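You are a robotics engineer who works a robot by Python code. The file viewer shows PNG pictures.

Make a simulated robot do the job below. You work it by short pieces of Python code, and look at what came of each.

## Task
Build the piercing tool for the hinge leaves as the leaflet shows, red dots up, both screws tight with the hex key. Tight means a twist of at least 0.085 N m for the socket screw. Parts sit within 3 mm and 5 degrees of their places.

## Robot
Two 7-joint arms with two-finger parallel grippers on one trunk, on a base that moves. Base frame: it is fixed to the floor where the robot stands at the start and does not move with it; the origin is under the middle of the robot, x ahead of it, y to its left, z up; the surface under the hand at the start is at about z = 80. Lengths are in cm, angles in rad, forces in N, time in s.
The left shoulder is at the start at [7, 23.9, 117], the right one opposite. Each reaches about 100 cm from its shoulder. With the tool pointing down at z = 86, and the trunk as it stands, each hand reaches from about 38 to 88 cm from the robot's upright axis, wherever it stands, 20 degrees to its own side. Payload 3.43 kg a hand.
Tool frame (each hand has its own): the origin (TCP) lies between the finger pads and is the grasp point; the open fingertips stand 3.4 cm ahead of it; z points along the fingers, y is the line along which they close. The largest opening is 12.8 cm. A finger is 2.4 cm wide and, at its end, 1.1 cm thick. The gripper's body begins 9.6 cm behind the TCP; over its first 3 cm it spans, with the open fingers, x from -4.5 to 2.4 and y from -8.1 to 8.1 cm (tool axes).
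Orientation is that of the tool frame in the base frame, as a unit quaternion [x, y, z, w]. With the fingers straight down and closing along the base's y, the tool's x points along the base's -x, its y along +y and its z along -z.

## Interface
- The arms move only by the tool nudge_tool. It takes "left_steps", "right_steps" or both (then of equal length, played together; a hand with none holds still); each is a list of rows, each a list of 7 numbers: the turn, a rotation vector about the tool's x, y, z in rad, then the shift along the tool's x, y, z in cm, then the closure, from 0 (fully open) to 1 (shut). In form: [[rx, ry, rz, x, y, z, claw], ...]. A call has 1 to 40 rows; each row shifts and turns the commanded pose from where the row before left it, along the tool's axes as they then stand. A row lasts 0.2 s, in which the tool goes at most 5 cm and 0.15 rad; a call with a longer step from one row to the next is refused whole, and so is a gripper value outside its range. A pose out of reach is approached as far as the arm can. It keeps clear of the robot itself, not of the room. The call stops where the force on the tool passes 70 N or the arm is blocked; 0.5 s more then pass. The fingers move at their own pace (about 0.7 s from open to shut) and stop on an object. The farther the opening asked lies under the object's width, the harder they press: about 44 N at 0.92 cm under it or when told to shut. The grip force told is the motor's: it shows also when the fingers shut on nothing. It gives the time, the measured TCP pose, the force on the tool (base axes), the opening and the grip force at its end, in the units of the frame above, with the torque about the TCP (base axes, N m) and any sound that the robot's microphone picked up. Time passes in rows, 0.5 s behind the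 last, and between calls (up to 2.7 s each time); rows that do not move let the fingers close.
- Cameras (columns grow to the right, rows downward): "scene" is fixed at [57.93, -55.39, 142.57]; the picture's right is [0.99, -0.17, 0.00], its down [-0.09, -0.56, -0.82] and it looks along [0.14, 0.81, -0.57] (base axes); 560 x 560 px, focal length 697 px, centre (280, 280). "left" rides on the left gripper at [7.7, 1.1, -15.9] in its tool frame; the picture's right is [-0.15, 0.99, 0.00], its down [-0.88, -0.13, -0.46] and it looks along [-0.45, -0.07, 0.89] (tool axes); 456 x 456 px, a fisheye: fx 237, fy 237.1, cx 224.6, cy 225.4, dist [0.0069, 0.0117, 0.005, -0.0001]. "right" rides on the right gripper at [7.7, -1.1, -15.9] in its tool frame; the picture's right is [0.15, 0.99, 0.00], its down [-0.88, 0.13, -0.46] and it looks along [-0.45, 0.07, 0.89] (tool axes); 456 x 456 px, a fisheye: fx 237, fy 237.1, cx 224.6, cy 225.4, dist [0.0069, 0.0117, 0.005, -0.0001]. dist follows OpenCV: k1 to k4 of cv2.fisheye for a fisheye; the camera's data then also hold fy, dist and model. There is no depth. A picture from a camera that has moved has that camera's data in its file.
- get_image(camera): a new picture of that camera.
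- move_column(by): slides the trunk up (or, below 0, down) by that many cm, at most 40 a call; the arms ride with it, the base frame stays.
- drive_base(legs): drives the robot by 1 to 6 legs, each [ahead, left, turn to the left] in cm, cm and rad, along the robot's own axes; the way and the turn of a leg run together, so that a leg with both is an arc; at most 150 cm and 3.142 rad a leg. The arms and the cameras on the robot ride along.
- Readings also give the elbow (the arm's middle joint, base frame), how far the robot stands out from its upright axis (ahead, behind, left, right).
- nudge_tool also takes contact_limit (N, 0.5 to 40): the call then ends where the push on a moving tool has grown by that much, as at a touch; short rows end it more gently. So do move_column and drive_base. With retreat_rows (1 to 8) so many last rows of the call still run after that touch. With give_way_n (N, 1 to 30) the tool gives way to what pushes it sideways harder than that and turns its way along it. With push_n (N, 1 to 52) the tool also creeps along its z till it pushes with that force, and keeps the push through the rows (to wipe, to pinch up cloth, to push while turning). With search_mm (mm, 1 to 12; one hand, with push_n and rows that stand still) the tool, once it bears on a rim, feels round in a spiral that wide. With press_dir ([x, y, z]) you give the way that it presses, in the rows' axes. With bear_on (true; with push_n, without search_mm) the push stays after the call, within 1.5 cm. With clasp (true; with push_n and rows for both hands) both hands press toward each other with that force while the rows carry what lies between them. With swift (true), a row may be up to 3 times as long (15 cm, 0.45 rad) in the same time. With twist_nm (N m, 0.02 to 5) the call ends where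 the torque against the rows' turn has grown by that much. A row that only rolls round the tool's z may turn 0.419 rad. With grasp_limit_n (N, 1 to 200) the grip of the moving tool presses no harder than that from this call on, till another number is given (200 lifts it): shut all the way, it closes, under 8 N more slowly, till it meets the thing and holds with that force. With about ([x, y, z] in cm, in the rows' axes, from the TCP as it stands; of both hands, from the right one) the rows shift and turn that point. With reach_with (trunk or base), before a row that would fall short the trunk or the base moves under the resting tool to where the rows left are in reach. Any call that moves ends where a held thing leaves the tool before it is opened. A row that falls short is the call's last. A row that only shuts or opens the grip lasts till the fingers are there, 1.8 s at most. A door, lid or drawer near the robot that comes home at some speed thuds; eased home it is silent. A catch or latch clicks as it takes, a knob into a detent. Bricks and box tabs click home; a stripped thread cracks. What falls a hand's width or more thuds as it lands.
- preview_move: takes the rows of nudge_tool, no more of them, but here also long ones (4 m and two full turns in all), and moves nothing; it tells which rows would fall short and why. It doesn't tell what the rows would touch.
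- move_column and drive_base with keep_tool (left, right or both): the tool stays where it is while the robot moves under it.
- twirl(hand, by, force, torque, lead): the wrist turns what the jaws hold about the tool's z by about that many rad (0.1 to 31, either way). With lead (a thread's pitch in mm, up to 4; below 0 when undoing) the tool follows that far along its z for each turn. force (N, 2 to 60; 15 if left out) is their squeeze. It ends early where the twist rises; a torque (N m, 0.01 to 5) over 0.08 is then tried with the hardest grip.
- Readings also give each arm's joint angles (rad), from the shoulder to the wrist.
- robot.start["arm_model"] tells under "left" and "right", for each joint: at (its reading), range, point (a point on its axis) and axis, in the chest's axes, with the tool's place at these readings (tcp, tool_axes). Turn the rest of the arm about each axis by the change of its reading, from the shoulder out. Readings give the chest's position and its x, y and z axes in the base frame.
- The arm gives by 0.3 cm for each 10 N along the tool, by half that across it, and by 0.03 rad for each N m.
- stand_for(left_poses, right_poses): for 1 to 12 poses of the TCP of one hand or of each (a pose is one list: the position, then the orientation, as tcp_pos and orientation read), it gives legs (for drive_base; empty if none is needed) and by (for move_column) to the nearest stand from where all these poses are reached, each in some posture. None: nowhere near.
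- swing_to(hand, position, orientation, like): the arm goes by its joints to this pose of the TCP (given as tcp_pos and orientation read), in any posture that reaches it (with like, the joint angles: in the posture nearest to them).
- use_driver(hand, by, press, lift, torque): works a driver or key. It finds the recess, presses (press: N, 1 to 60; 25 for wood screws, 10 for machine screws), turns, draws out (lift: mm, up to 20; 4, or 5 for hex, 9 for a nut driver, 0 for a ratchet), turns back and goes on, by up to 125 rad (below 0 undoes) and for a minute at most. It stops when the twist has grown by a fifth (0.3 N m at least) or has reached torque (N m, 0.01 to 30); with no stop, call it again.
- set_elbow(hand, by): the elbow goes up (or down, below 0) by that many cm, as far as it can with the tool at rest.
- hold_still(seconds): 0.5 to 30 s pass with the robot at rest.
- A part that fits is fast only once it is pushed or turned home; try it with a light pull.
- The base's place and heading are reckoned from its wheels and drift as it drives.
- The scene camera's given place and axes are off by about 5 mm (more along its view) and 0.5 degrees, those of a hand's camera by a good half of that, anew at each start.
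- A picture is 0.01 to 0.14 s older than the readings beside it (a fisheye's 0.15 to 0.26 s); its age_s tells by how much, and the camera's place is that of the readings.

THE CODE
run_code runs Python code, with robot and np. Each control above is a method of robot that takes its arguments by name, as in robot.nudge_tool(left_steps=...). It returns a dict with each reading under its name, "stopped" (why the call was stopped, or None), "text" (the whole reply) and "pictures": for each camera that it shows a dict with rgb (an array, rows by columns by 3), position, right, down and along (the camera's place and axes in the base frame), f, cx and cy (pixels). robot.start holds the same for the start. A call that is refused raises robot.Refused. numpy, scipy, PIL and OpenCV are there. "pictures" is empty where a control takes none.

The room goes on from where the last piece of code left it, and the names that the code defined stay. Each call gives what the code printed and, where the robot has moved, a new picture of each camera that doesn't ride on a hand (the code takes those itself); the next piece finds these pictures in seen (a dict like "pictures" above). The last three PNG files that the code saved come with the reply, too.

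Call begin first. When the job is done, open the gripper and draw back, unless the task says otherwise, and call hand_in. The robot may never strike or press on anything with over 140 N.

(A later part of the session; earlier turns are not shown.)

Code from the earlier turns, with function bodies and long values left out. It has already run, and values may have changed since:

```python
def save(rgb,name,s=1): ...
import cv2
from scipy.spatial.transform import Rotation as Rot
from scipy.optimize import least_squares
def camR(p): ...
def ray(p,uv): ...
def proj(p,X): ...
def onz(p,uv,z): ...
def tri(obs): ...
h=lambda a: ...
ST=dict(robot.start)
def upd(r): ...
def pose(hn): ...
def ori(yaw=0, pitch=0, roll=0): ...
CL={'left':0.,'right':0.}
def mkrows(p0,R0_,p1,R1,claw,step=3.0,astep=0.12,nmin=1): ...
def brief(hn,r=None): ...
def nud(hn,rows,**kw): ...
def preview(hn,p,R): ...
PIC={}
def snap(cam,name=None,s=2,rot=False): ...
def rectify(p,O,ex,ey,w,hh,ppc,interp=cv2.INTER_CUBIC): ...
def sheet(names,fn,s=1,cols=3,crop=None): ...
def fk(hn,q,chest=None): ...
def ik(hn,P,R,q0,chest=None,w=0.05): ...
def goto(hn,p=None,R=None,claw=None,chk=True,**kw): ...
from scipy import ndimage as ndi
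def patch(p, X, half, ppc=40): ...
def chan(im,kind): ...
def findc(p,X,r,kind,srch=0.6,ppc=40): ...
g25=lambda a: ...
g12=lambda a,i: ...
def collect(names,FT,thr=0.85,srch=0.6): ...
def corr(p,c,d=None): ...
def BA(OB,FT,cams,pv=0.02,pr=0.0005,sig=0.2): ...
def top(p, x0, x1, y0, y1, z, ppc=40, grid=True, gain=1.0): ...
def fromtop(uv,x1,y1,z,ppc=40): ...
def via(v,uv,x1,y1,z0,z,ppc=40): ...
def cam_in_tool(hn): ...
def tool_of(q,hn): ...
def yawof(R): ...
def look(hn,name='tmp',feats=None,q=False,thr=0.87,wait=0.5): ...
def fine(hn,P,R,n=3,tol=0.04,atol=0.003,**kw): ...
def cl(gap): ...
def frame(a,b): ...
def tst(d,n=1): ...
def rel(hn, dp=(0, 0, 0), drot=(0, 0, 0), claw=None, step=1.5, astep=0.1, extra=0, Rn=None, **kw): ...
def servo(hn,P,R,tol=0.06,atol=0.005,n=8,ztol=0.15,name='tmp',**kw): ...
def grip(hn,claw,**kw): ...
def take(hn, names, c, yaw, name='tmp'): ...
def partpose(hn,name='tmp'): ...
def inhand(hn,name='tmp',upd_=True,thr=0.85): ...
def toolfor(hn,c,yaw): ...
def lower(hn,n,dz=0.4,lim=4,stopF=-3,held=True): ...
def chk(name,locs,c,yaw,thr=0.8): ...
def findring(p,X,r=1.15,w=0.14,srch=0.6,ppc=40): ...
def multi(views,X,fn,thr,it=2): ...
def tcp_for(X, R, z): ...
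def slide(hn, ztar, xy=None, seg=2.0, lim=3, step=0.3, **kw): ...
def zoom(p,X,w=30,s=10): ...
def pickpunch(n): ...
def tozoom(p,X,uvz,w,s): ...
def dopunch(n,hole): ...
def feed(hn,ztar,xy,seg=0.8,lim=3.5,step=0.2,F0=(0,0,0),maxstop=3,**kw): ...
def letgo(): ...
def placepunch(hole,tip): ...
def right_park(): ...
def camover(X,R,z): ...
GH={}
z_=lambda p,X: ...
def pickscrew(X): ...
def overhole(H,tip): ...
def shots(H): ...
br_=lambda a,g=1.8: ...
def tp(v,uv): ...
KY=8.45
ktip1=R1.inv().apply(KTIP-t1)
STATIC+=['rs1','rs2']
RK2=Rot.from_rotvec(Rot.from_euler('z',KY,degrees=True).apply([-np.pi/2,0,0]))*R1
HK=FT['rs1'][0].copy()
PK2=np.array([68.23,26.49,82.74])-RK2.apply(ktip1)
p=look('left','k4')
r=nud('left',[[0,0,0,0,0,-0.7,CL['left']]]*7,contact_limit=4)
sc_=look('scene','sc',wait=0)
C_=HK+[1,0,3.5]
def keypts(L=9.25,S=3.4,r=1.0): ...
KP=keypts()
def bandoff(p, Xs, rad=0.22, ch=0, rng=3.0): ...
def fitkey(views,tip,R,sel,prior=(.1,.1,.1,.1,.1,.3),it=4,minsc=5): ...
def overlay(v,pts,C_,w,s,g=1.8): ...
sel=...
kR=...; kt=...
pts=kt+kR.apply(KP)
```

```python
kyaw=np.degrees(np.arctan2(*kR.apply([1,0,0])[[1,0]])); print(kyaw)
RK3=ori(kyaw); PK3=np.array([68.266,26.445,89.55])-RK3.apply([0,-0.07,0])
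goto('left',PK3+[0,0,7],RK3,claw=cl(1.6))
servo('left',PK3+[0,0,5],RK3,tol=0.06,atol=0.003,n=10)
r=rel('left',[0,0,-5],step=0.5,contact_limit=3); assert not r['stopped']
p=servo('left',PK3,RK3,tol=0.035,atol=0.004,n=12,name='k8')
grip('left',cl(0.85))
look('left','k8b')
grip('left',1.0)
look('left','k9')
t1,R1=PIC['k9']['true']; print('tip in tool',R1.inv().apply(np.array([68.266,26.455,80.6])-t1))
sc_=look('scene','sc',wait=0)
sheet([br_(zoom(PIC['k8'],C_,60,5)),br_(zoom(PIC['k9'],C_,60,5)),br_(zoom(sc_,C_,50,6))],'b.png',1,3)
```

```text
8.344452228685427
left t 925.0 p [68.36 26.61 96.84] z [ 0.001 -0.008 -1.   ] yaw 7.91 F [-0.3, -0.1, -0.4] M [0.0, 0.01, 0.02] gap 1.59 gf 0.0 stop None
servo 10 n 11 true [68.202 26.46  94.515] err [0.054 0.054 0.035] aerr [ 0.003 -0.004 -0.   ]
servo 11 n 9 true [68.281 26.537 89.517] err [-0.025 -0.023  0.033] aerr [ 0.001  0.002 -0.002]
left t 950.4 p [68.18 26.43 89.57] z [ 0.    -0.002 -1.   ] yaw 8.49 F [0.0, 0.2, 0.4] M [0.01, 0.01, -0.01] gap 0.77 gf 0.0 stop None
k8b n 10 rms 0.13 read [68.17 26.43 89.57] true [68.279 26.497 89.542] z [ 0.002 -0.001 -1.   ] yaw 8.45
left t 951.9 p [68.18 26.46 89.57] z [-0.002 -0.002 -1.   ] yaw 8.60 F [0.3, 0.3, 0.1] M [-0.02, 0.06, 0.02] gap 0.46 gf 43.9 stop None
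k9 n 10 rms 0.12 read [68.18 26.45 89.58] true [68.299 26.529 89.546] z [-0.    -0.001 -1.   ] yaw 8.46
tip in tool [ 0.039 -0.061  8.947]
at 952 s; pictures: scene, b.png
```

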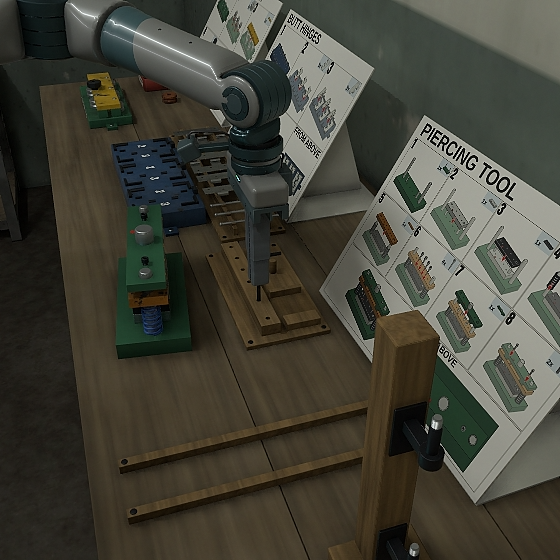

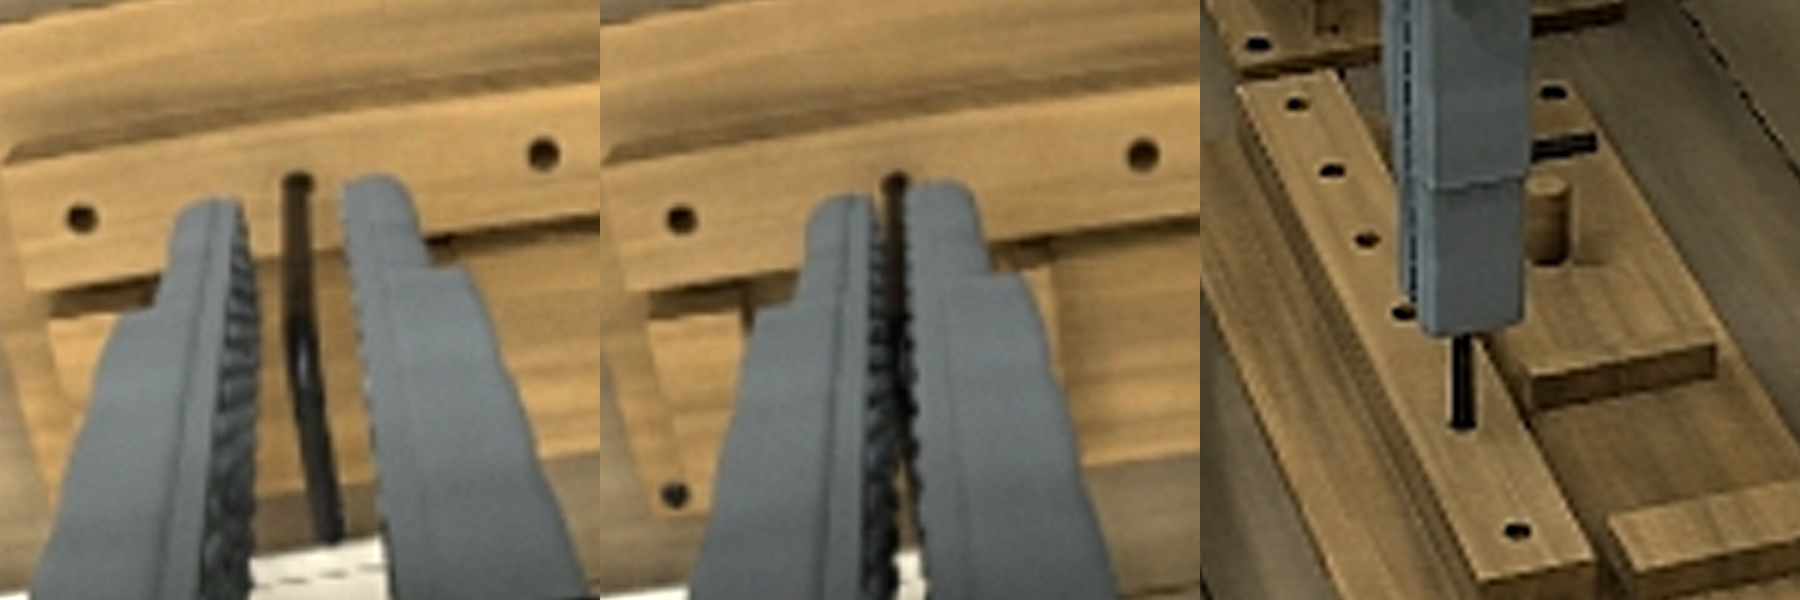

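```python
ktip3=np.array([0.04,-0.06,8.95])
SH={}
for k,v in [('gsR','j1'),('gsL','j2')]:
    Y,s_=findc(PIC[v],GH[k]+[0,0,.8],.43,'darkg',.3); SH[k]=Y; print(k,Y,s_,GH[k])
r=rel('left',[0,0,2.4],step=0.3,contact_limit=6); brief('left'); assert not r['stopped']
rel('left',[0,0,13],step=2)
RD=ori(0)
def overscrew(k,R,dz=0.55):
    P=SH[k]+[0,0,dz]-R.apply(ktip3)
    goto('left',[P[0],P[1],105],R,q=True,step=2)
    goto('left',P+[0,0,.8],R,q=True,step=1.5)
    p=servo('left',P,R,tol=0.04,atol=0.005,n=10,name='g3',ztol=0.1); print([o[1] for o in p['ob']])
    sc_=look('scene','sc',wait=0); t,Rt=p['true']; C_=t+Rt.apply(ktip3)
    pts=np.array([C_,SH[k]])
    sheet([overlay('g3',pts,C_,20,15,1.6),overlay('sc',pts,C_,20,15,1.6)],'b.png',1,2)
    return P
PD=overscrew('gsR',RD); print(ST['left_joint angles'])
```

```text
gsR [53.042 24.745 92.262] 0.902204155921936 [52.967 24.715 91.462]
gsL [52.986 36.935 92.276] 0.8870813250541687 [52.912 36.917 91.476]
left t 954.6 p [68.18 26.53 91.95] z [ 0.  0. -1.] yaw 8.60 F [-0.2, 0.1, -1.0] M [0.0, -0.02, 0.01] gap 0.46 gf 44.1 stop None
servo 5 n 3 true [ 53.105  24.834 101.718] err [-0.023 -0.029  0.045] aerr [ 0.004  0.001 -0.   ]
['Gr4', 'ru3', 'ru4']
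[1.84, 0.866, -1.686, 2.035, 1.765, -1.569, 1.161]
at 966 s; pictures: scene, b.png
```

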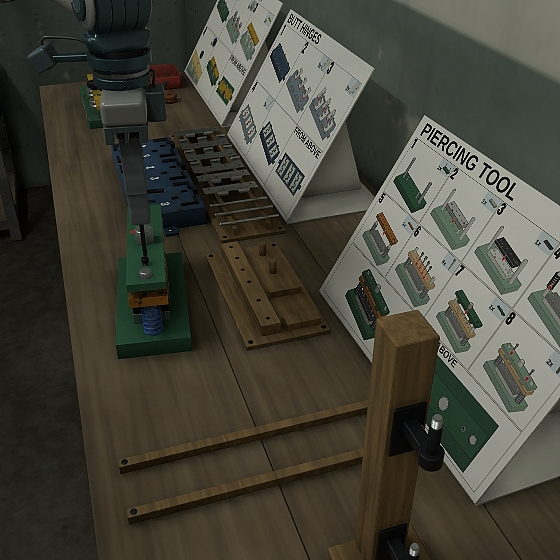

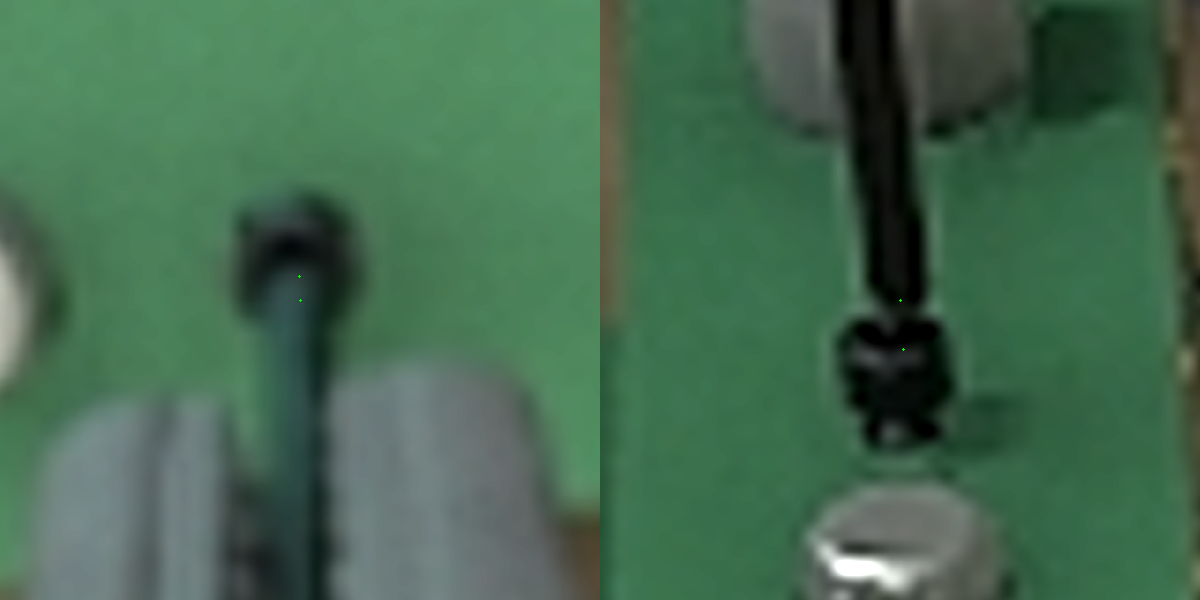

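```python
for k in SH: SH[k][:2]=GH[k][:2]+[0.01,0.01]
PD=SH['gsR']+[0,0,.5]-RD.apply(ktip3)
servo('left',PD,RD,tol=0.045,atol=0.006,n=6,name='g3',ztol=0.1)
r=upd(robot.use_driver(hand='left',by=40,press=10,lift=5,torque=0.16)); print(r['text'])
p=look('left'); sc_=look('scene','sc',wait=0); t,Rt=p['true']; C_=t+Rt.apply(ktip3); print('tip',C_)
pts=np.array([C_,SH['gsR']])
sheet([overlay('tmp',pts,SH['gsR'],30,10,1.6),overlay('sc',pts,SH['gsR'],30,10,1.6)],'b.png',1,2)
```

```text
servo 1 n 2 true [ 53.006  24.819 101.734] err [ 0.011 -0.035 -0.021] aerr [ 0.003  0.001 -0.   ]
t: 1021.2
left_tcp_pos: [53.06, 24.67, 101.29]
left_orientation: [0.008, 1.0, -0.012, -0.007]
left_wrist_force: [-0.7, 0.8, 6.8]
left_mean force: [-0.5, -0.14, 4.52]
left_moment: [0.03, 0.06, -0.01]
left_finger_gap: 0.46
left_gripper_force: 44.3
left_joint angles: [1.682, 0.873, -1.484, 2.025, 1.731, -1.676, 1.15]
left_elbow: [36.76, 54.71, 120.34]
right_tcp_pos: [42.07, -36.1, 110.17]
right_orientation: [0.001, 1.0, 0.002, 0.0]
right_wrist_force: [0.0, -0.8, 0.4]
right_mean force: [0.21, 0.03, 0.04]
right_moment: [0.02, 0.01, 0.03]
right_finger_gap: 12.75
right_gripper_force: 0.0
right_joint angles: [1.759, 1.194, -1.243, 2.225, -1.194, 1.915, -2.03]
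right_elbow: [24.97, -62.63, 121.21]
trunk travel left (down, up): [-64.8, 29.2]
robot x, y, heading: [-0.01, 0.01, 0.003]
stands out: [58.5, 29.9, 61.8, 70.4]
chest position: [0.33, -0.12, 116.79]
chest axes: [[1.0, 0.0001, -0.0029], [-0.0001, 1.0, 0.0006], [0.0029, -0.0006, 1.0]]
turned: 0.0
stopped: the bit has found no recess
tmp n 3 rms 0.05 read [ 53.06  24.66 101.29] true [ 53.065  24.765 101.299] z [-0.014 -0.023 -1.   ] yaw -0.91
tip [52.902 24.502 92.354]
at 1022 s; pictures: scene, b.png
```

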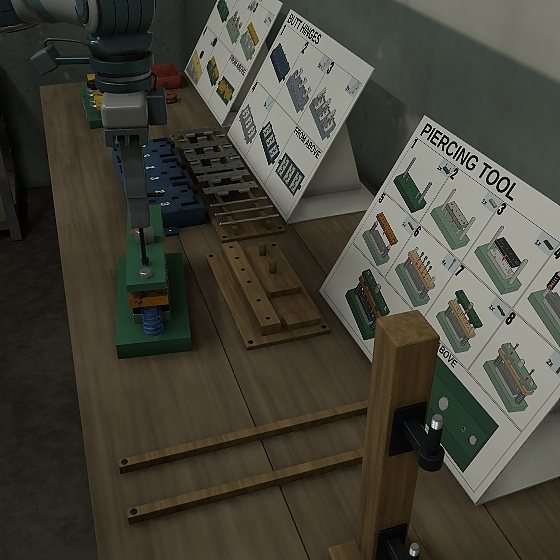

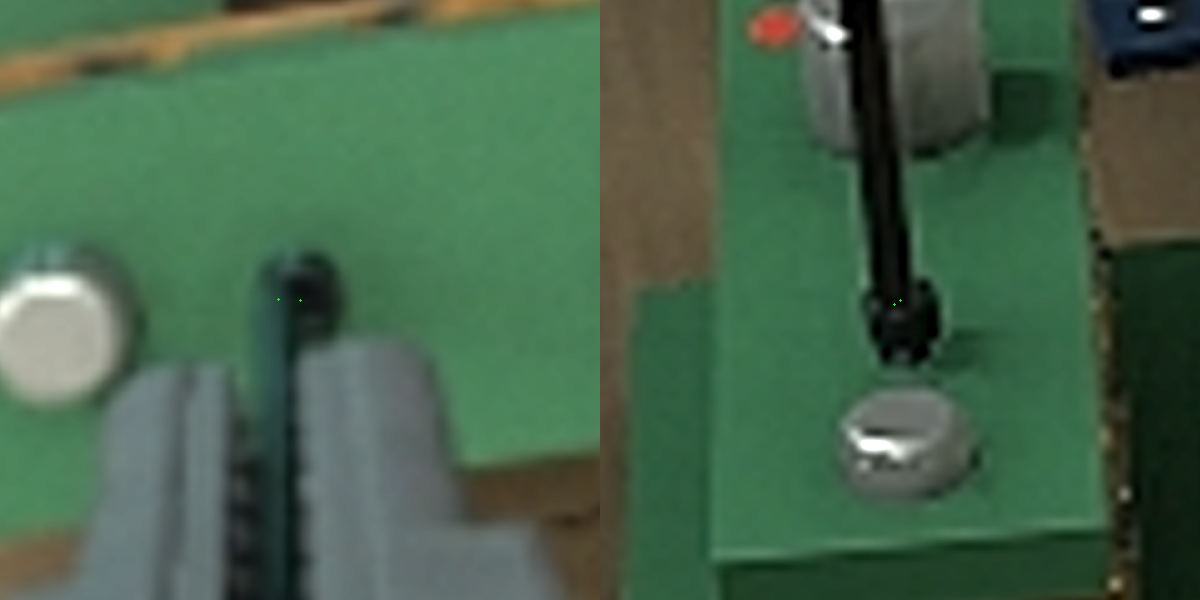

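```python
rel('left',[0,0,1.2],step=0.4); brief('left')
rel('left',[0,0,2.5],step=1)
goto('left',[53,24.8,105.3],ori(0))
def stack(hn,X,n=6,half=0.9,ppc=200):
    ims=[]
    for i in range(n):
        p=look(hn,q=True); ims.append(patch(p,X,half,ppc)[0].astype(float))
    return np.mean(ims,0)
R=ori(0)
P=camover(SH['gsR'],R,99); print(P)
goto('left',[P[0],P[1],105],R); goto('left',[P[0]+.5,P[1],98],R,step=1.5)
p=look('left','m0')
im=stack('left',SH['gsR']+[0,0,.08])
save(np.clip(im*3,0,255).astype(np.uint8),'a.png',2)
save(p['rgb'],'b.png',2)
```

```text
left t 1022.9 p [ 53.13  24.77 102.21] z [-0.014 -0.024 -1.   ] yaw -1.02 F [0.2, 0.7, -0.3] M [0.02, 0.01, 0.0] gap 0.46 gf 44.5 stop None
left t 1024.6 p [ 52.98  24.75 105.33] z [-0.002  0.    -1.   ] yaw -0.00 F [-1.1, -1.1, -0.1] M [-0.01, -0.05, -0.02] gap 0.46 gf 43.9 stop None
[60.413 23.888 99.   ]
left t 1025.8 p [ 60.41  24.15 104.78] z [ 0.  0. -1.] yaw -0.00 F [-0.5, -0.2, -0.4] M [0.01, -0.02, -0.02] gap 0.46 gf 44.3 stop None
left t 1027.3 p [60.89 23.58 98.21] z [-0.002  0.    -1.   ] yaw -0.00 F [0.0, 0.4, -0.8] M [0.02, -0.01, 0.0] gap 0.46 gf 44.2 stop None
m0 n 8 rms 0.09 read [60.89 23.57 98.19] true [60.933 23.734 98.254] z [ 0.     0.001 -1.   ] yaw -0.02
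at 1031 s; pictures: scene, a.png, b.png
```

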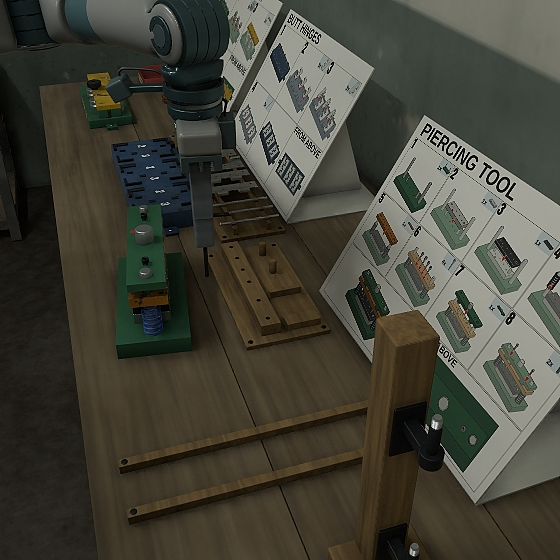

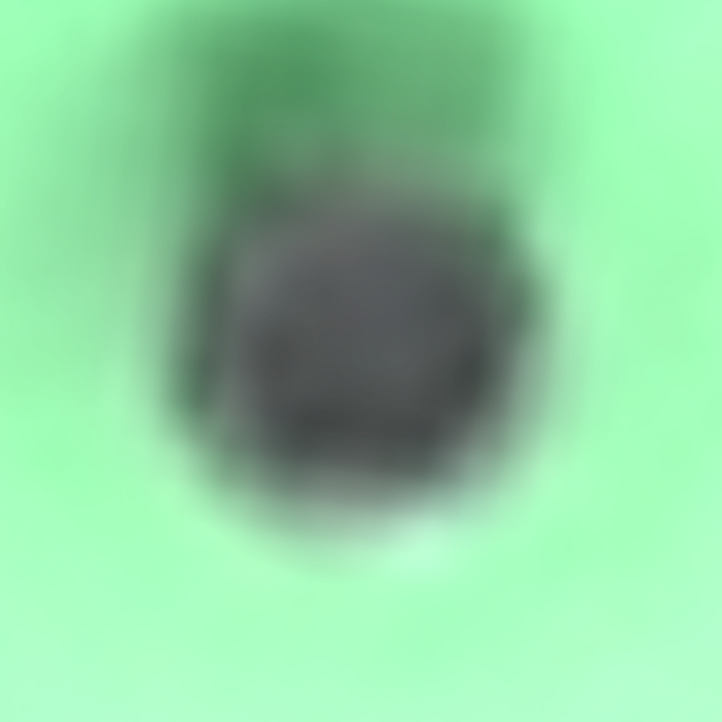

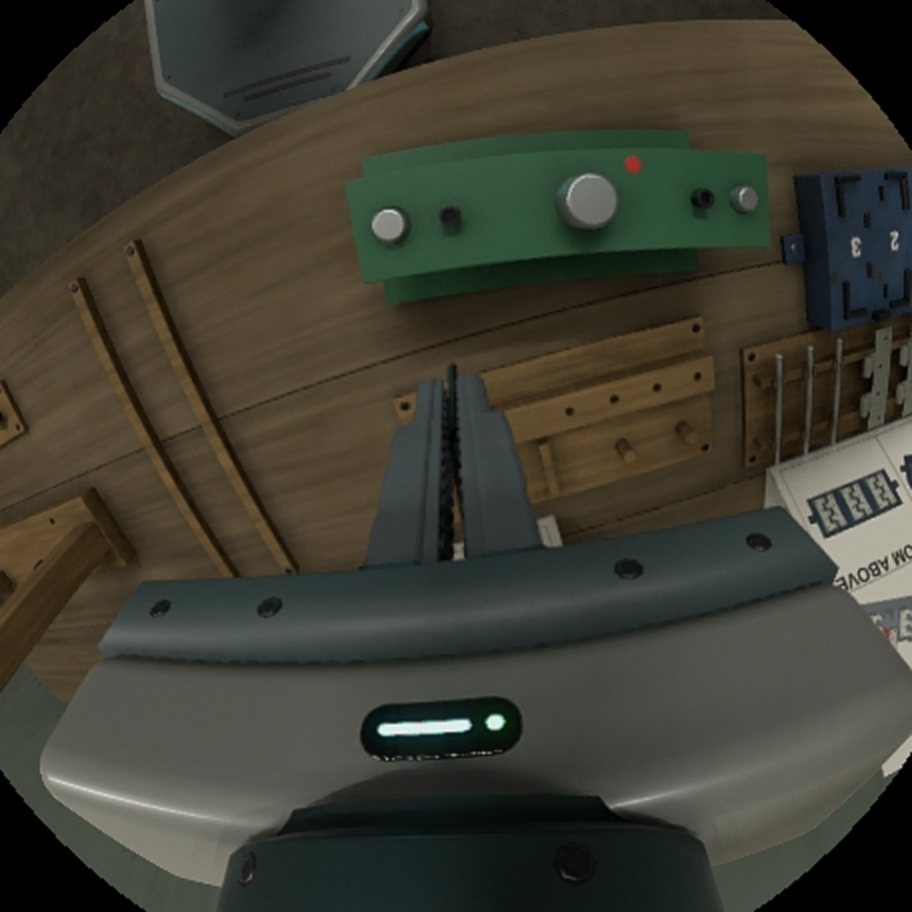

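```python
for k in SH: SH[k][2]=92.35
SH['gsR'][:2]=[52.98,24.72]
rel('left',[0,0,7],step=1.5)
RD=ori(-90)
PD=overscrew('gsR',RD,dz=0.3)
def tipnow(name='tmp'):
    p=look('left',name,q=True,wait=0.8); t,Rt=p['true']; X=t+Rt.apply(ktip3)
    print('tip',X,'z',Rt.apply([0,0,1])[:2],'yaw %.1f'%yawof(Rt),'F',ST['left_wrist_force'],'M',ST['left_moment'],'gap',ST['left_finger_gap'],'n',len(p['ob'])); return X
for i in range(4):
    X=tipnow(); e=np.clip((SH['gsR']-X)[:2]*.6,-.08,.08)
    r=rel('left',[e[0],e[1],-0.2],step=0.1,contact_limit=3,extra=2)
    if r['stopped']: print('stop'); break
X=tipnow()
```

```text
servo 5 n 9 true [ 53.031  24.659 101.616] err [ 0.009  0.021 -0.016] aerr [ 0.003 -0.003 -0.001]
['rk1', 'rk2', 'PL', 'rk5', 'Gr4', 'ru1', 'ru2', 'ru3', 'ru4']
tip [52.946 24.676 92.673] z [-0.003 -0.003] yaw -89.9 F [-0.5, 0.6, -0.1] M [0.02, -0.01, 0.0] gap 0.46 n 9
tip [52.999 24.704 92.385] z [ 0.004 -0.002] yaw -89.9 F [-0.9, 0.0, 0.1] M [-0.01, -0.01, 0.0] gap 0.46 n 9
stop
tip [52.961 24.711 92.372] z [ 0.004 -0.002] yaw -89.9 F [0.1, 0.0, 0.4] M [0.07, 0.0, 0.02] gap 0.46 n 9
at 1047 s; pictures: scene, b.png
```

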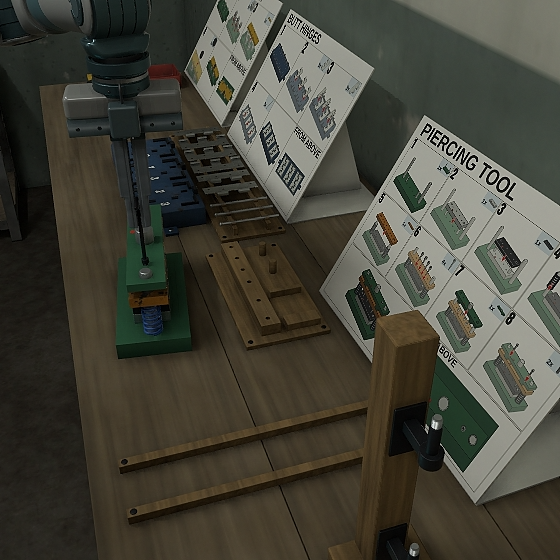

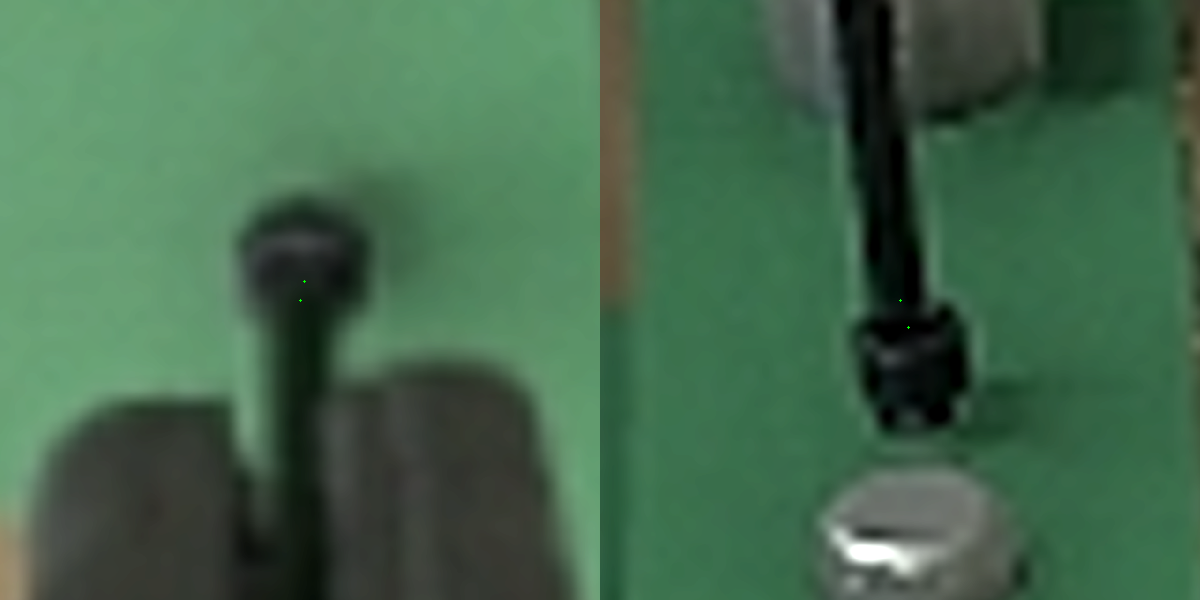

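```python
rel('left',[0.01,0,-0.17],extra=2); X=tipnow()
for i in range(8):
    nud('left',[[0,0,0.075,0,0,0,1.0]]*2); X=tipnow()
    if X[2]<92.25: break
```

```text
tip [52.981 24.766 92.316] z [0.005 0.   ] yaw -89.9 F [0.1, 1.9, 3.1] M [0.11, 0.01, 0.0] gap 0.46 n 9
tip [52.984 24.769 92.298] z [ 0.002 -0.001] yaw -98.7 F [0.9, 1.9, 2.1] M [0.1, -0.01, -0.04] gap 0.46 n 8
tip [52.978 24.776 92.293] z [0.002 0.002] yaw -107.0 F [0.4, 0.9, 2.7] M [0.03, -0.05, -0.01] gap 0.46 n 8
tip [53.013 24.762 92.32 ] z [0.006 0.001] yaw -116.0 F [-0.4, 1.2, 2.9] M [0.04, -0.05, -0.01] gap 0.46 n 8
tip [53.025 24.755 92.328] z [0.003 0.   ] yaw -124.4 F [-0.3, 0.8, 2.8] M [0.07, -0.02, 0.01] gap 0.46 n 9
tip [53.022 24.736 92.314] z [ 0.002 -0.003] yaw -133.2 F [-0.3, 0.6, 4.8] M [-0.03, 0.02, 0.03] gap 0.46 n 10
tip [53.008 24.746 92.295] z [0.002 0.001] yaw -141.5 F [0.7, 0.7, 5.7] M [0.05, -0.02, -0.02] gap 0.46 n 11
tip [53.022 24.736 92.289] z [0.006 0.002] yaw -149.9 F [-0.1, 0.1, 3.0] M [0.05, -0.01, -0.01] gap 0.46 n 10
tip [53.027 24.724 92.303] z [0.003 0.   ] yaw -158.6 F [0.6, 0.3, 2.4] M [0.04, -0.02, 0.02] gap 0.46 n 10
at 1062 s; pictures: scene
```

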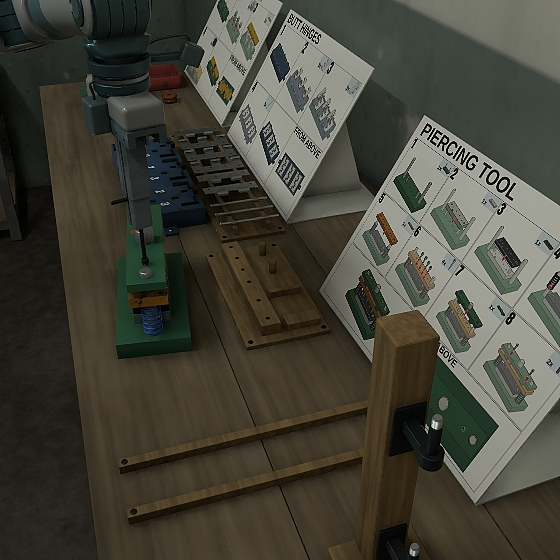

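```python
def socket_view(k,name,z=90.4):
    R=ori(0); P=camover(SH[k],R,99); P[0]+=0.1
    t=pose('left')[0]; rel('left',[0,0,max(0.1,105-t[2])],step=0.8)
    goto('left',[P[0],P[1],105],R,q=True); goto('left',[P[0],P[1],z+4],R,step=1.5,q=True)
    rel('left',[0,0,-4],step=0.6,contact_limit=3)
    ims=[]
    for i in range(4):
        if i: rel('left',[0.15*(-1)**i,0.15*(-1)**(i//2),0])
        p=look('left',name,q=True); 
        ims.append(patch(p,SH[k],0.7,300)[0].astype(float))
    return ims
ims=socket_view('gsR','m1')
print(PIC['m1']['true'][0],len(PIC['m1']['ob']))
def cs(im,lo=5,hi=60): 
    g=im[...,0]*.5+im[...,2]*.5; return np.repeat(np.clip((g-lo)/(hi-lo)*255,0,255).astype(np.uint8)[...,None],3,-1)
sheet([cs(i) for i in ims]+[cs(np.mean(ims,0))],'a.png',1,3)
save(PIC['m1']['rgb'],'b.png',2)
```

```text
[60.449 23.799 90.369] 9
at 1077 s; pictures: scene, a.png, b.png
```

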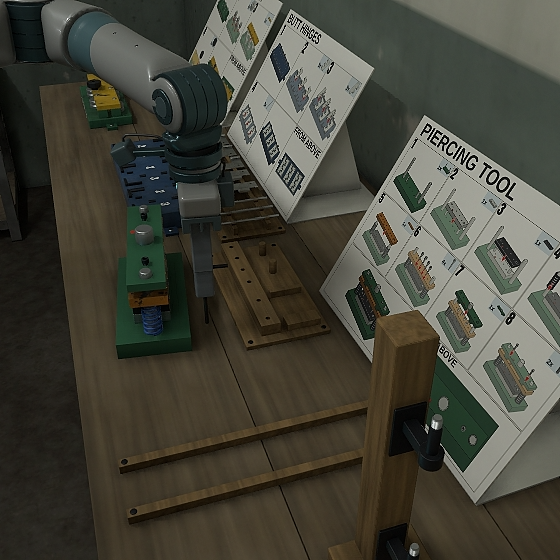

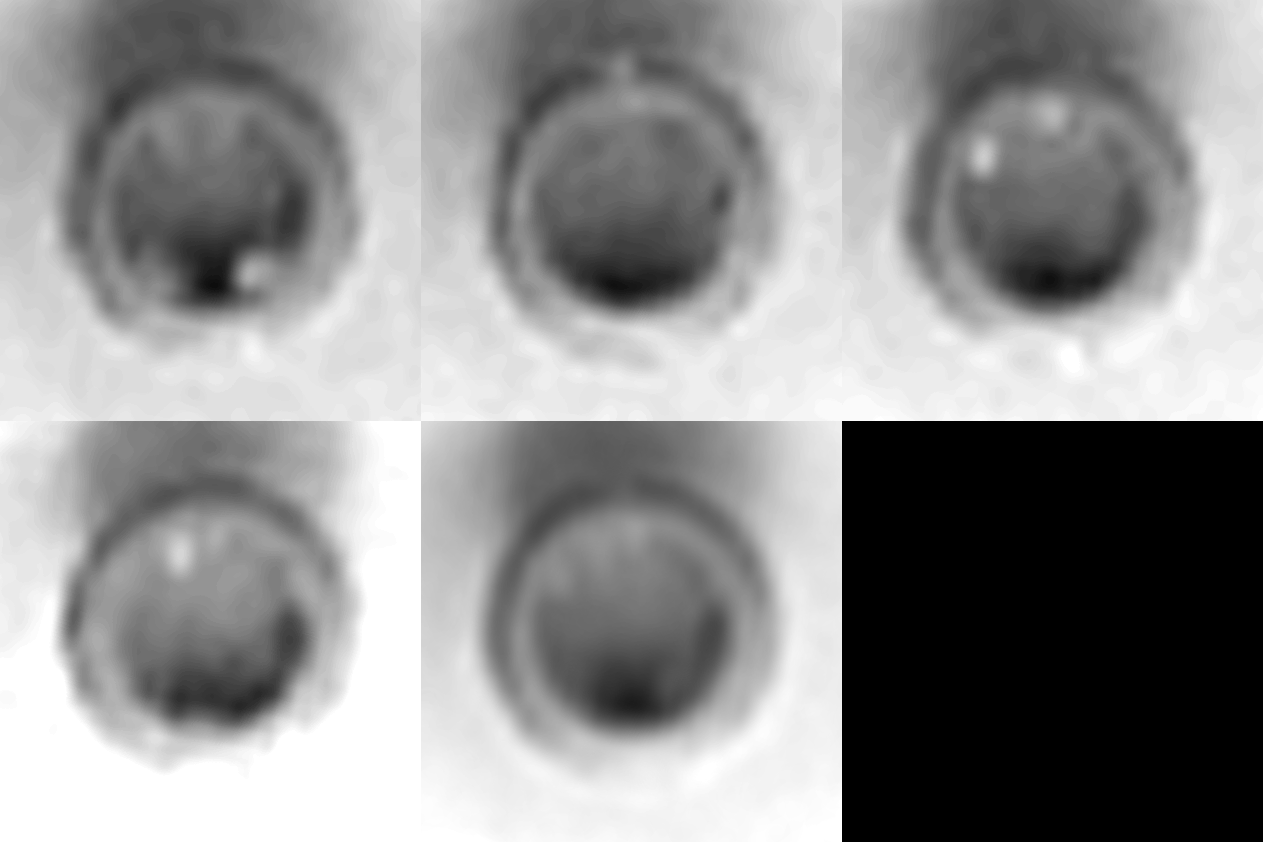

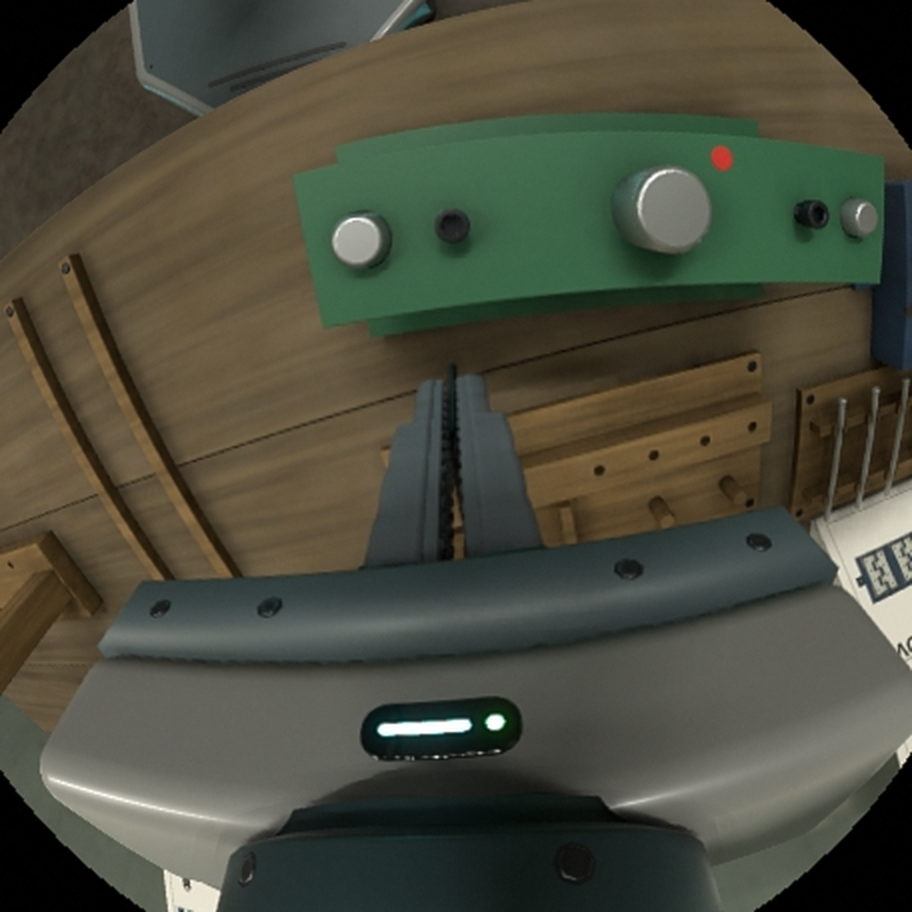

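```python
rel('left',[0,0,14.6],step=1.5)
RD=ori(-60)
PD=overscrew('gsR',RD,dz=0.25)
def probe(k,lim=3.5):
    X=tipnow(); 
    for j in range(3):
        e=(SH[k]-X)[:2]
        if np.linalg.norm(e)<0.05: break
        rel('left',[e[0]*.7,e[1]*.7,0]); p=look('left',q=True); X=p['true'][0]+p['true'][1].apply(ktip3)
    r=rel('left',[0,0,SH[k][2]-0.45-X[2]],step=0.1,contact_limit=lim,extra=2)
    print(' ->',bool(r['stopped']),end=' '); return tipnow()
for i in range(9):
    X=probe('gsR')
    if X[2]<92.2: break
    rel('left',[0,0,0.28]); nud('left',[[0,0,0.125,0,0,0,1.0]])
```

```text
servo 5 n 7 true [ 53.052  24.706 101.585] err [ 0.     0.009 -0.035] aerr [-0.001  0.001 -0.003]
['rk1', 'rk2', 'Gr4', 'ru1', 'ru2', 'ru3', 'ru4']
tip [52.984 24.717 92.636] z [0.001 0.001] yaw -59.8 F [-0.2, -0.7, -1.4] M [-0.01, -0.01, 0.01] gap 0.46 n 7
 -> True tip [53.    24.738 92.253] z [0.    0.001] yaw -59.8 F [0.5, 1.2, -0.6] M [0.03, 0.08, 0.03] gap 0.46 n 7
tip [53.118 24.756 92.57 ] z [-0.002  0.002] yaw -67.0 F [0.1, -0.1, -1.8] M [0.02, -0.02, 0.01] gap 0.46 n 7
 -> True tip [52.969 24.736 92.262] z [-0.     0.003] yaw -67.0 F [-0.2, 0.6, 0.3] M [0.07, -0.02, 0.03] gap 0.46 n 8
tip [52.932 24.738 92.554] z [-0.002  0.003] yaw -73.9 F [0.4, -0.3, 0.1] M [-0.03, -0.03, -0.01] gap 0.46 n 8
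 -> True tip [52.967 24.736 92.279] z [0.    0.004] yaw -73.8 F [-0.4, -0.2, -0.9] M [0.01, 0.04, -0.01] gap 0.46 n 7
tip [52.917 24.809 92.524] z [-0.001  0.004] yaw -81.4 F [-0.4, 0.4, -0.3] M [0.0, -0.02, 0.0] gap 0.46 n 9
 -> True tip [52.984 24.73  92.314] z [-0.001  0.006] yaw -81.4 F [0.1, 1.3, 0.8] M [0.03, 0.03, 0.05] gap 0.46 n 9
tip [52.887 24.709 92.519] z [-0.     0.005] yaw -88.3 F [-0.7, 0.0, -1.2] M [-0.02, -0.01, -0.02] gap 0.46 n 9
 -> True tip [52.983 24.74  92.297] z [-0.001  0.005] yaw -88.3 F [-0.3, 0.5, 0.7] M [0.02, 0.0, 0.0] gap 0.46 n 9
tip [52.907 24.709 92.552] z [-0.001  0.005] yaw -95.7 F [0.5, 0.1, -0.1] M [-0.01, 0.0, 0.0] gap 0.46 n 8
 -> True tip [52.993 24.736 92.304] z [0.004 0.   ] yaw -95.7 F [-0.2, 2.3, 1.2] M [0.13, 0.05, -0.01] gap 0.46 n 8
tip [53.002 24.675 92.541] z [0.    0.002] yaw -102.8 F [0.0, 0.7, -1.6] M [0.01, 0.0, -0.04] gap 0.46 n 8
 -> True tip [53.075 24.754 92.357] z [-0.003  0.   ] yaw -102.8 F [-1.4, -0.1, 0.0] M [-0.05, 0.1, 0.0] gap 0.46 n 8
tip [53.119 24.804 92.596] z [-0.001  0.001] yaw -110.0 F [-0.4, -0.4, -1.4] M [0.02, 0.0, 0.03] gap 0.46 n 8
 -> True tip [52.866 24.771 92.319] z [ 0.009 -0.003] yaw -110.0 F [1.5, -0.5, 2.8] M [-0.1, -0.16, -0.01] gap 0.46 n 8
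tip [52.865 24.837 92.559] z [0.002 0.001] yaw -117.1 F [-0.2, -0.2, 0.1] M [0.01, 0.0, -0.01] gap 0.46 n 8
 -> True tip [52.998 24.638 92.388] z [-0.     0.005] yaw -117.1 F [0.0, 1.4, 0.6] M [0.14, -0.02, -0.02] gap 0.46 n 8
at 1149 s; pictures: scene, b.png
```

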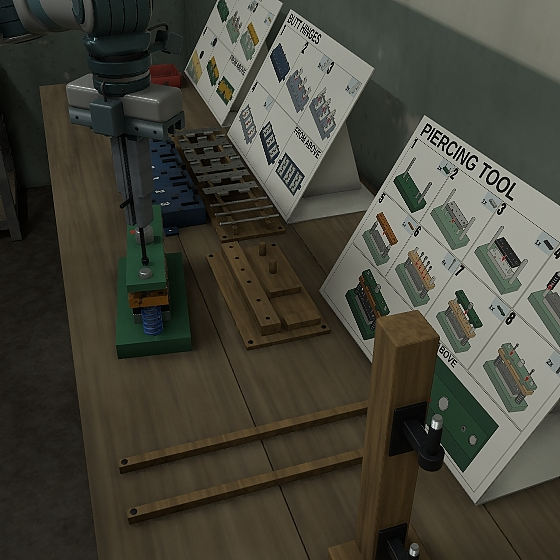

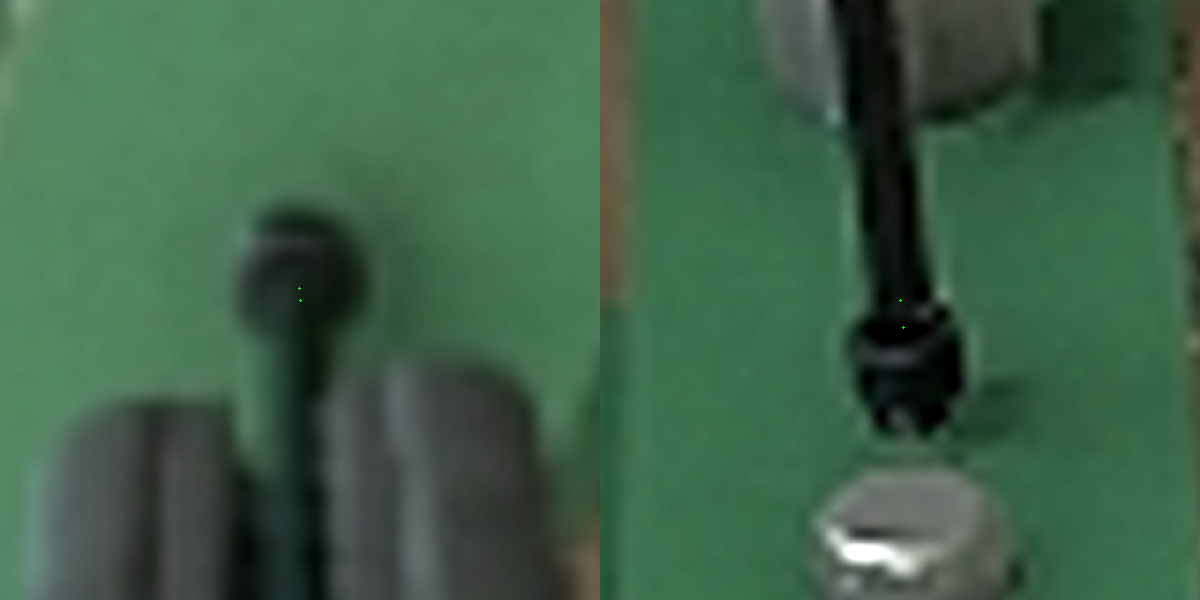

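```python
rel('left',[0,0,0.7]); 
SH['gsR'][:2]=[52.98,24.735]
RD=ori(40); PD=SH['gsR']+[0,0,.7]-RD.apply(ktip3)
goto('left',PD,RD,q=True)
PD=SH['gsR']+[0,0,.2]-RD.apply(ktip3)
servo('left',PD,RD,tol=0.04,atol=0.005,n=10,ztol=0.1)
X=probe('gsR')
for i in range(4):
    r=nud('left',[[0,0,0.04,0,0,0,1.0]]*16,push_n=8); X=tipnow()
    print('   ',[l for l in r['text'].split('\n')[21:]])
    if X[2]<92.1: break
```

```text
servo 4 n 2 true [ 52.961  24.793 101.541] err [ 0.012  0.014 -0.041] aerr [ 0.001  0.004 -0.002]
tip [53.003 24.717 92.585] z [ 0.004 -0.001] yaw 40.1 F [0.0, -0.5, 0.4] M [-0.02, 0.01, -0.01] gap 0.46 n 2
 -> True tip [52.98  24.667 92.304] z [ 0.003 -0.001] yaw 40.1 F [0.4, 0.4, -0.1] M [0.01, -0.02, -0.01] gap 0.46 n 2
tip [52.961 24.704 92.207] z [ 0.004 -0.004] yaw 3.5 F [0.2, 1.9, 6.4] M [0.1, 0.05, -0.01] gap 0.46 n 3
    ['chest position: [0.38, -0.09, 116.3]', 'chest axes: [[1.0, 0.0, -0.0028], [0.0, 1.0, 0.0005], [0.0028, -0.0005, 1.0]]']
tip [52.943 24.711 92.225] z [0.001 0.002] yaw -33.0 F [0.2, 1.2, 9.0] M [0.1, 0.04, -0.03] gap 0.46 n 6
    ['chest position: [0.37, -0.1, 116.31]', 'chest axes: [[1.0, 0.0, -0.0027], [0.0, 1.0, 0.0006], [0.0027, -0.0006, 1.0]]']
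tip [52.974 24.735 92.22 ] z [ 0.007 -0.004] yaw -69.6 F [-0.7, 1.0, 6.5] M [0.08, 0.09, -0.04] gap 0.46 n 8
    ['chest position: [0.37, -0.1, 116.3]', 'chest axes: [[1.0, 0.0, -0.0027], [0.0, 1.0, 0.0006], [0.0027, -0.0006, 1.0]]']
tip [52.986 24.729 92.232] z [0.003 0.002] yaw -106.1 F [-0.1, -0.1, 10.7] M [0.07, 0.03, -0.01] gap 0.46 n 8
    ['chest position: [0.37, -0.11, 116.31]', 'chest axes: [[1.0, 0.0, -0.0027], [0.0, 1.0, 0.0007], [0.0027, -0.0007, 1.0]]']
at 1183 s; pictures: scene
```

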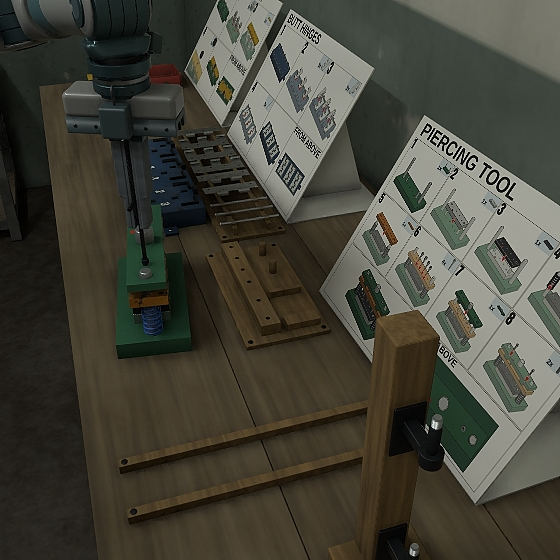

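```python
def roll(deg,step=0.3,**kw):
    a=np.radians(deg); n=int(np.ceil(abs(a)/step)); return nud('left',[[0,0,a/n,0,0,0,1.0]]*n,**kw)
def stroke(k,y0=90,tot=300,push=8,step=0.1,seg=100):
    p=look('left',q=True); X=p['true'][0]+p['true'][1].apply(ktip3)
    rel('left',[0,0,max(SH[k][2]+0.5-X[2],0.3)],step=0.3)
    cur=yawof(pose('left')[1]); 
    if cur>120: cur-=360
    roll(cur-y0)
    R=ori(y0); P=SH[k]+[0,0,.2]-R.apply(ktip3)
    servo('left',P,R,tol=0.045,atol=0.006,n=8,ztol=0.1)
    rel('left',[0,0,-0.35],step=0.1,contact_limit=3)
    for i in range(int(round(tot/seg))):
        r=roll(seg,step,push_n=push); X=tipnow()
        if r['stopped']: print(r['stopped']); break
    return X
for j in range(2): X=stroke('gsR')
print(ST['left_joint angles'])
```

```text
servo 6 n 4 true [ 52.906  24.766 101.423] err [0.014 0.009 0.077] aerr [ 0.003  0.002 -0.001]
tip [52.943 24.7   92.151] z [0.001 0.002] yaw -10.1 F [0.1, 0.5, 8.4] M [0.12, -0.02, 0.0] gap 0.46 n 4
tip [52.964 24.749 92.164] z [0.005 0.002] yaw -110.1 F [0.6, 1.0, 6.4] M [0.04, -0.01, 0.02] gap 0.46 n 8
tip [52.994 24.66  92.198] z [ 0.005 -0.007] yaw 149.6 F [0.7, -0.5, 7.8] M [-0.02, -0.09, 0.01] gap 0.46 n 8
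servo 2 n 4 true [ 52.887  24.767 101.532] err [ 0.033  0.008 -0.032] aerr [-0.002 -0.003  0.002]
tip [52.956 24.722 92.034] z [ 0.    -0.003] yaw -10.1 F [0.2, -0.3, 6.6] M [0.03, 0.0, -0.04] gap 0.46 n 4
tip [52.959 24.724 92.099] z [-0.002  0.002] yaw -110.1 F [0.5, 1.1, 8.0] M [0.09, -0.02, 0.05] gap 0.46 n 8
tip [52.984 24.671 92.113] z [ 0.005 -0.004] yaw 149.7 F [0.6, -0.5, 9.1] M [-0.07, -0.03, -0.01] gap 0.46 n 8
[1.501, 0.836, -1.213, 2.039, 1.663, -1.859, -2.464]
at 1235 s; pictures: scene
```

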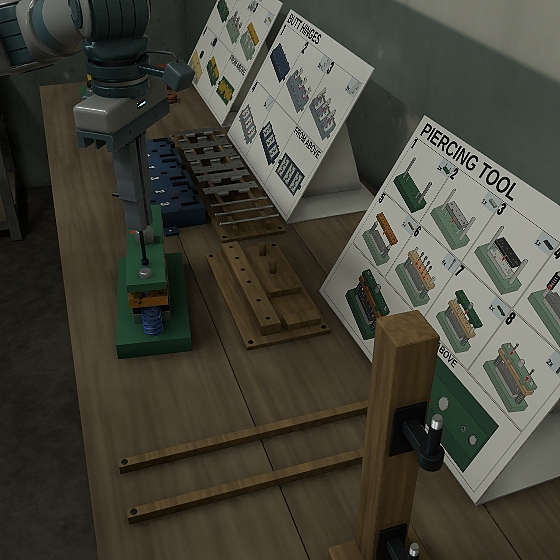

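```python
def stroke(k,y0=90,tot=300,push=8,step=0.08,seg=100,tw=0.09):
    X=tipnow(); z0=X[2]
    rel('left',[0,0,0.75],step=0.3)
    cur=yawof(pose('left')[1]); 
    if cur>120: cur-=360
    roll(cur-y0)
    R=ori(y0); P=np.r_[SH[k][:2],min(z0,SH[k][2]-.15)+0.4]-R.apply(ktip3)
    servo('left',P,R,tol=0.045,atol=0.006,n=8,ztol=0.1)
    rel('left',[0,0,-0.45],step=0.1,contact_limit=3)
    for i in range(int(round(tot/seg))):
        r=roll(seg,step,push_n=push,twist_nm=tw); X=tipnow()
        if r['stopped']: print(r['stopped']); return False
    return True
SH['gsR'][:2]=[52.965,24.72]
for j in range(2): 
    if not stroke('gsR'): break
sc_=look('scene','sc',wait=0)
sheet([br_(zoom(sc_,SH[k],20,15),1.6) for k in ['gsR','gsL']],'b.png',1,2)
```

```text
tip [52.983 24.671 92.118] z [ 0.005 -0.004] yaw 149.7 F [0.9, -1.4, 8.9] M [-0.04, -0.05, 0.02] gap 0.46 n 8
servo 8 n 4 true [ 52.926  24.855 101.457] err [-0.021 -0.095  0.011] aerr [ 0.003 -0.001 -0.001]
tip [52.937 24.711 91.999] z [0.009 0.002] yaw -10.1 F [0.2, 1.4, 7.7] M [0.04, -0.14, -0.01] gap 0.46 n 4
tip [52.938 24.737 91.985] z [ 0.007 -0.004] yaw -110.0 F [0.7, -0.4, 8.6] M [-0.06, -0.07, 0.0] gap 0.46 n 8
tip [52.986 24.671 92.037] z [-0.002  0.001] yaw 149.8 F [-0.2, 0.3, 7.1] M [0.02, 0.1, 0.03] gap 0.46 n 8
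tip [52.986 24.67  92.036] z [-0.002  0.001] yaw 149.8 F [0.0, 0.2, 9.4] M [0.05, 0.08, -0.05] gap 0.46 n 8
servo 6 n 3 true [ 52.907  24.728 101.42 ] err [-0.002  0.032 -0.034] aerr [-0.     0.002 -0.   ]
tip [52.925 24.689 91.962] z [0.003 0.002] yaw -10.0 F [0.2, 1.1, 8.4] M [0.08, -0.05, -0.03] gap 0.46 n 4
tip [52.93  24.715 91.67 ] z [0.006 0.001] yaw -110.1 F [1.3, 0.3, 7.2] M [0.0, -0.06, -0.01] gap 0.46 n 8
tip [52.968 24.693 91.712] z [0.003 0.002] yaw -132.5 F [0.0, 0.0, -1.6] M [0.02, 0.01, 0.01] gap 0.46 n 10
stopped in row 6 (left hand): the torque grew by the amount asked; the commanded pose is now the measured one
at 1297 s; pictures: scene, b.png
```

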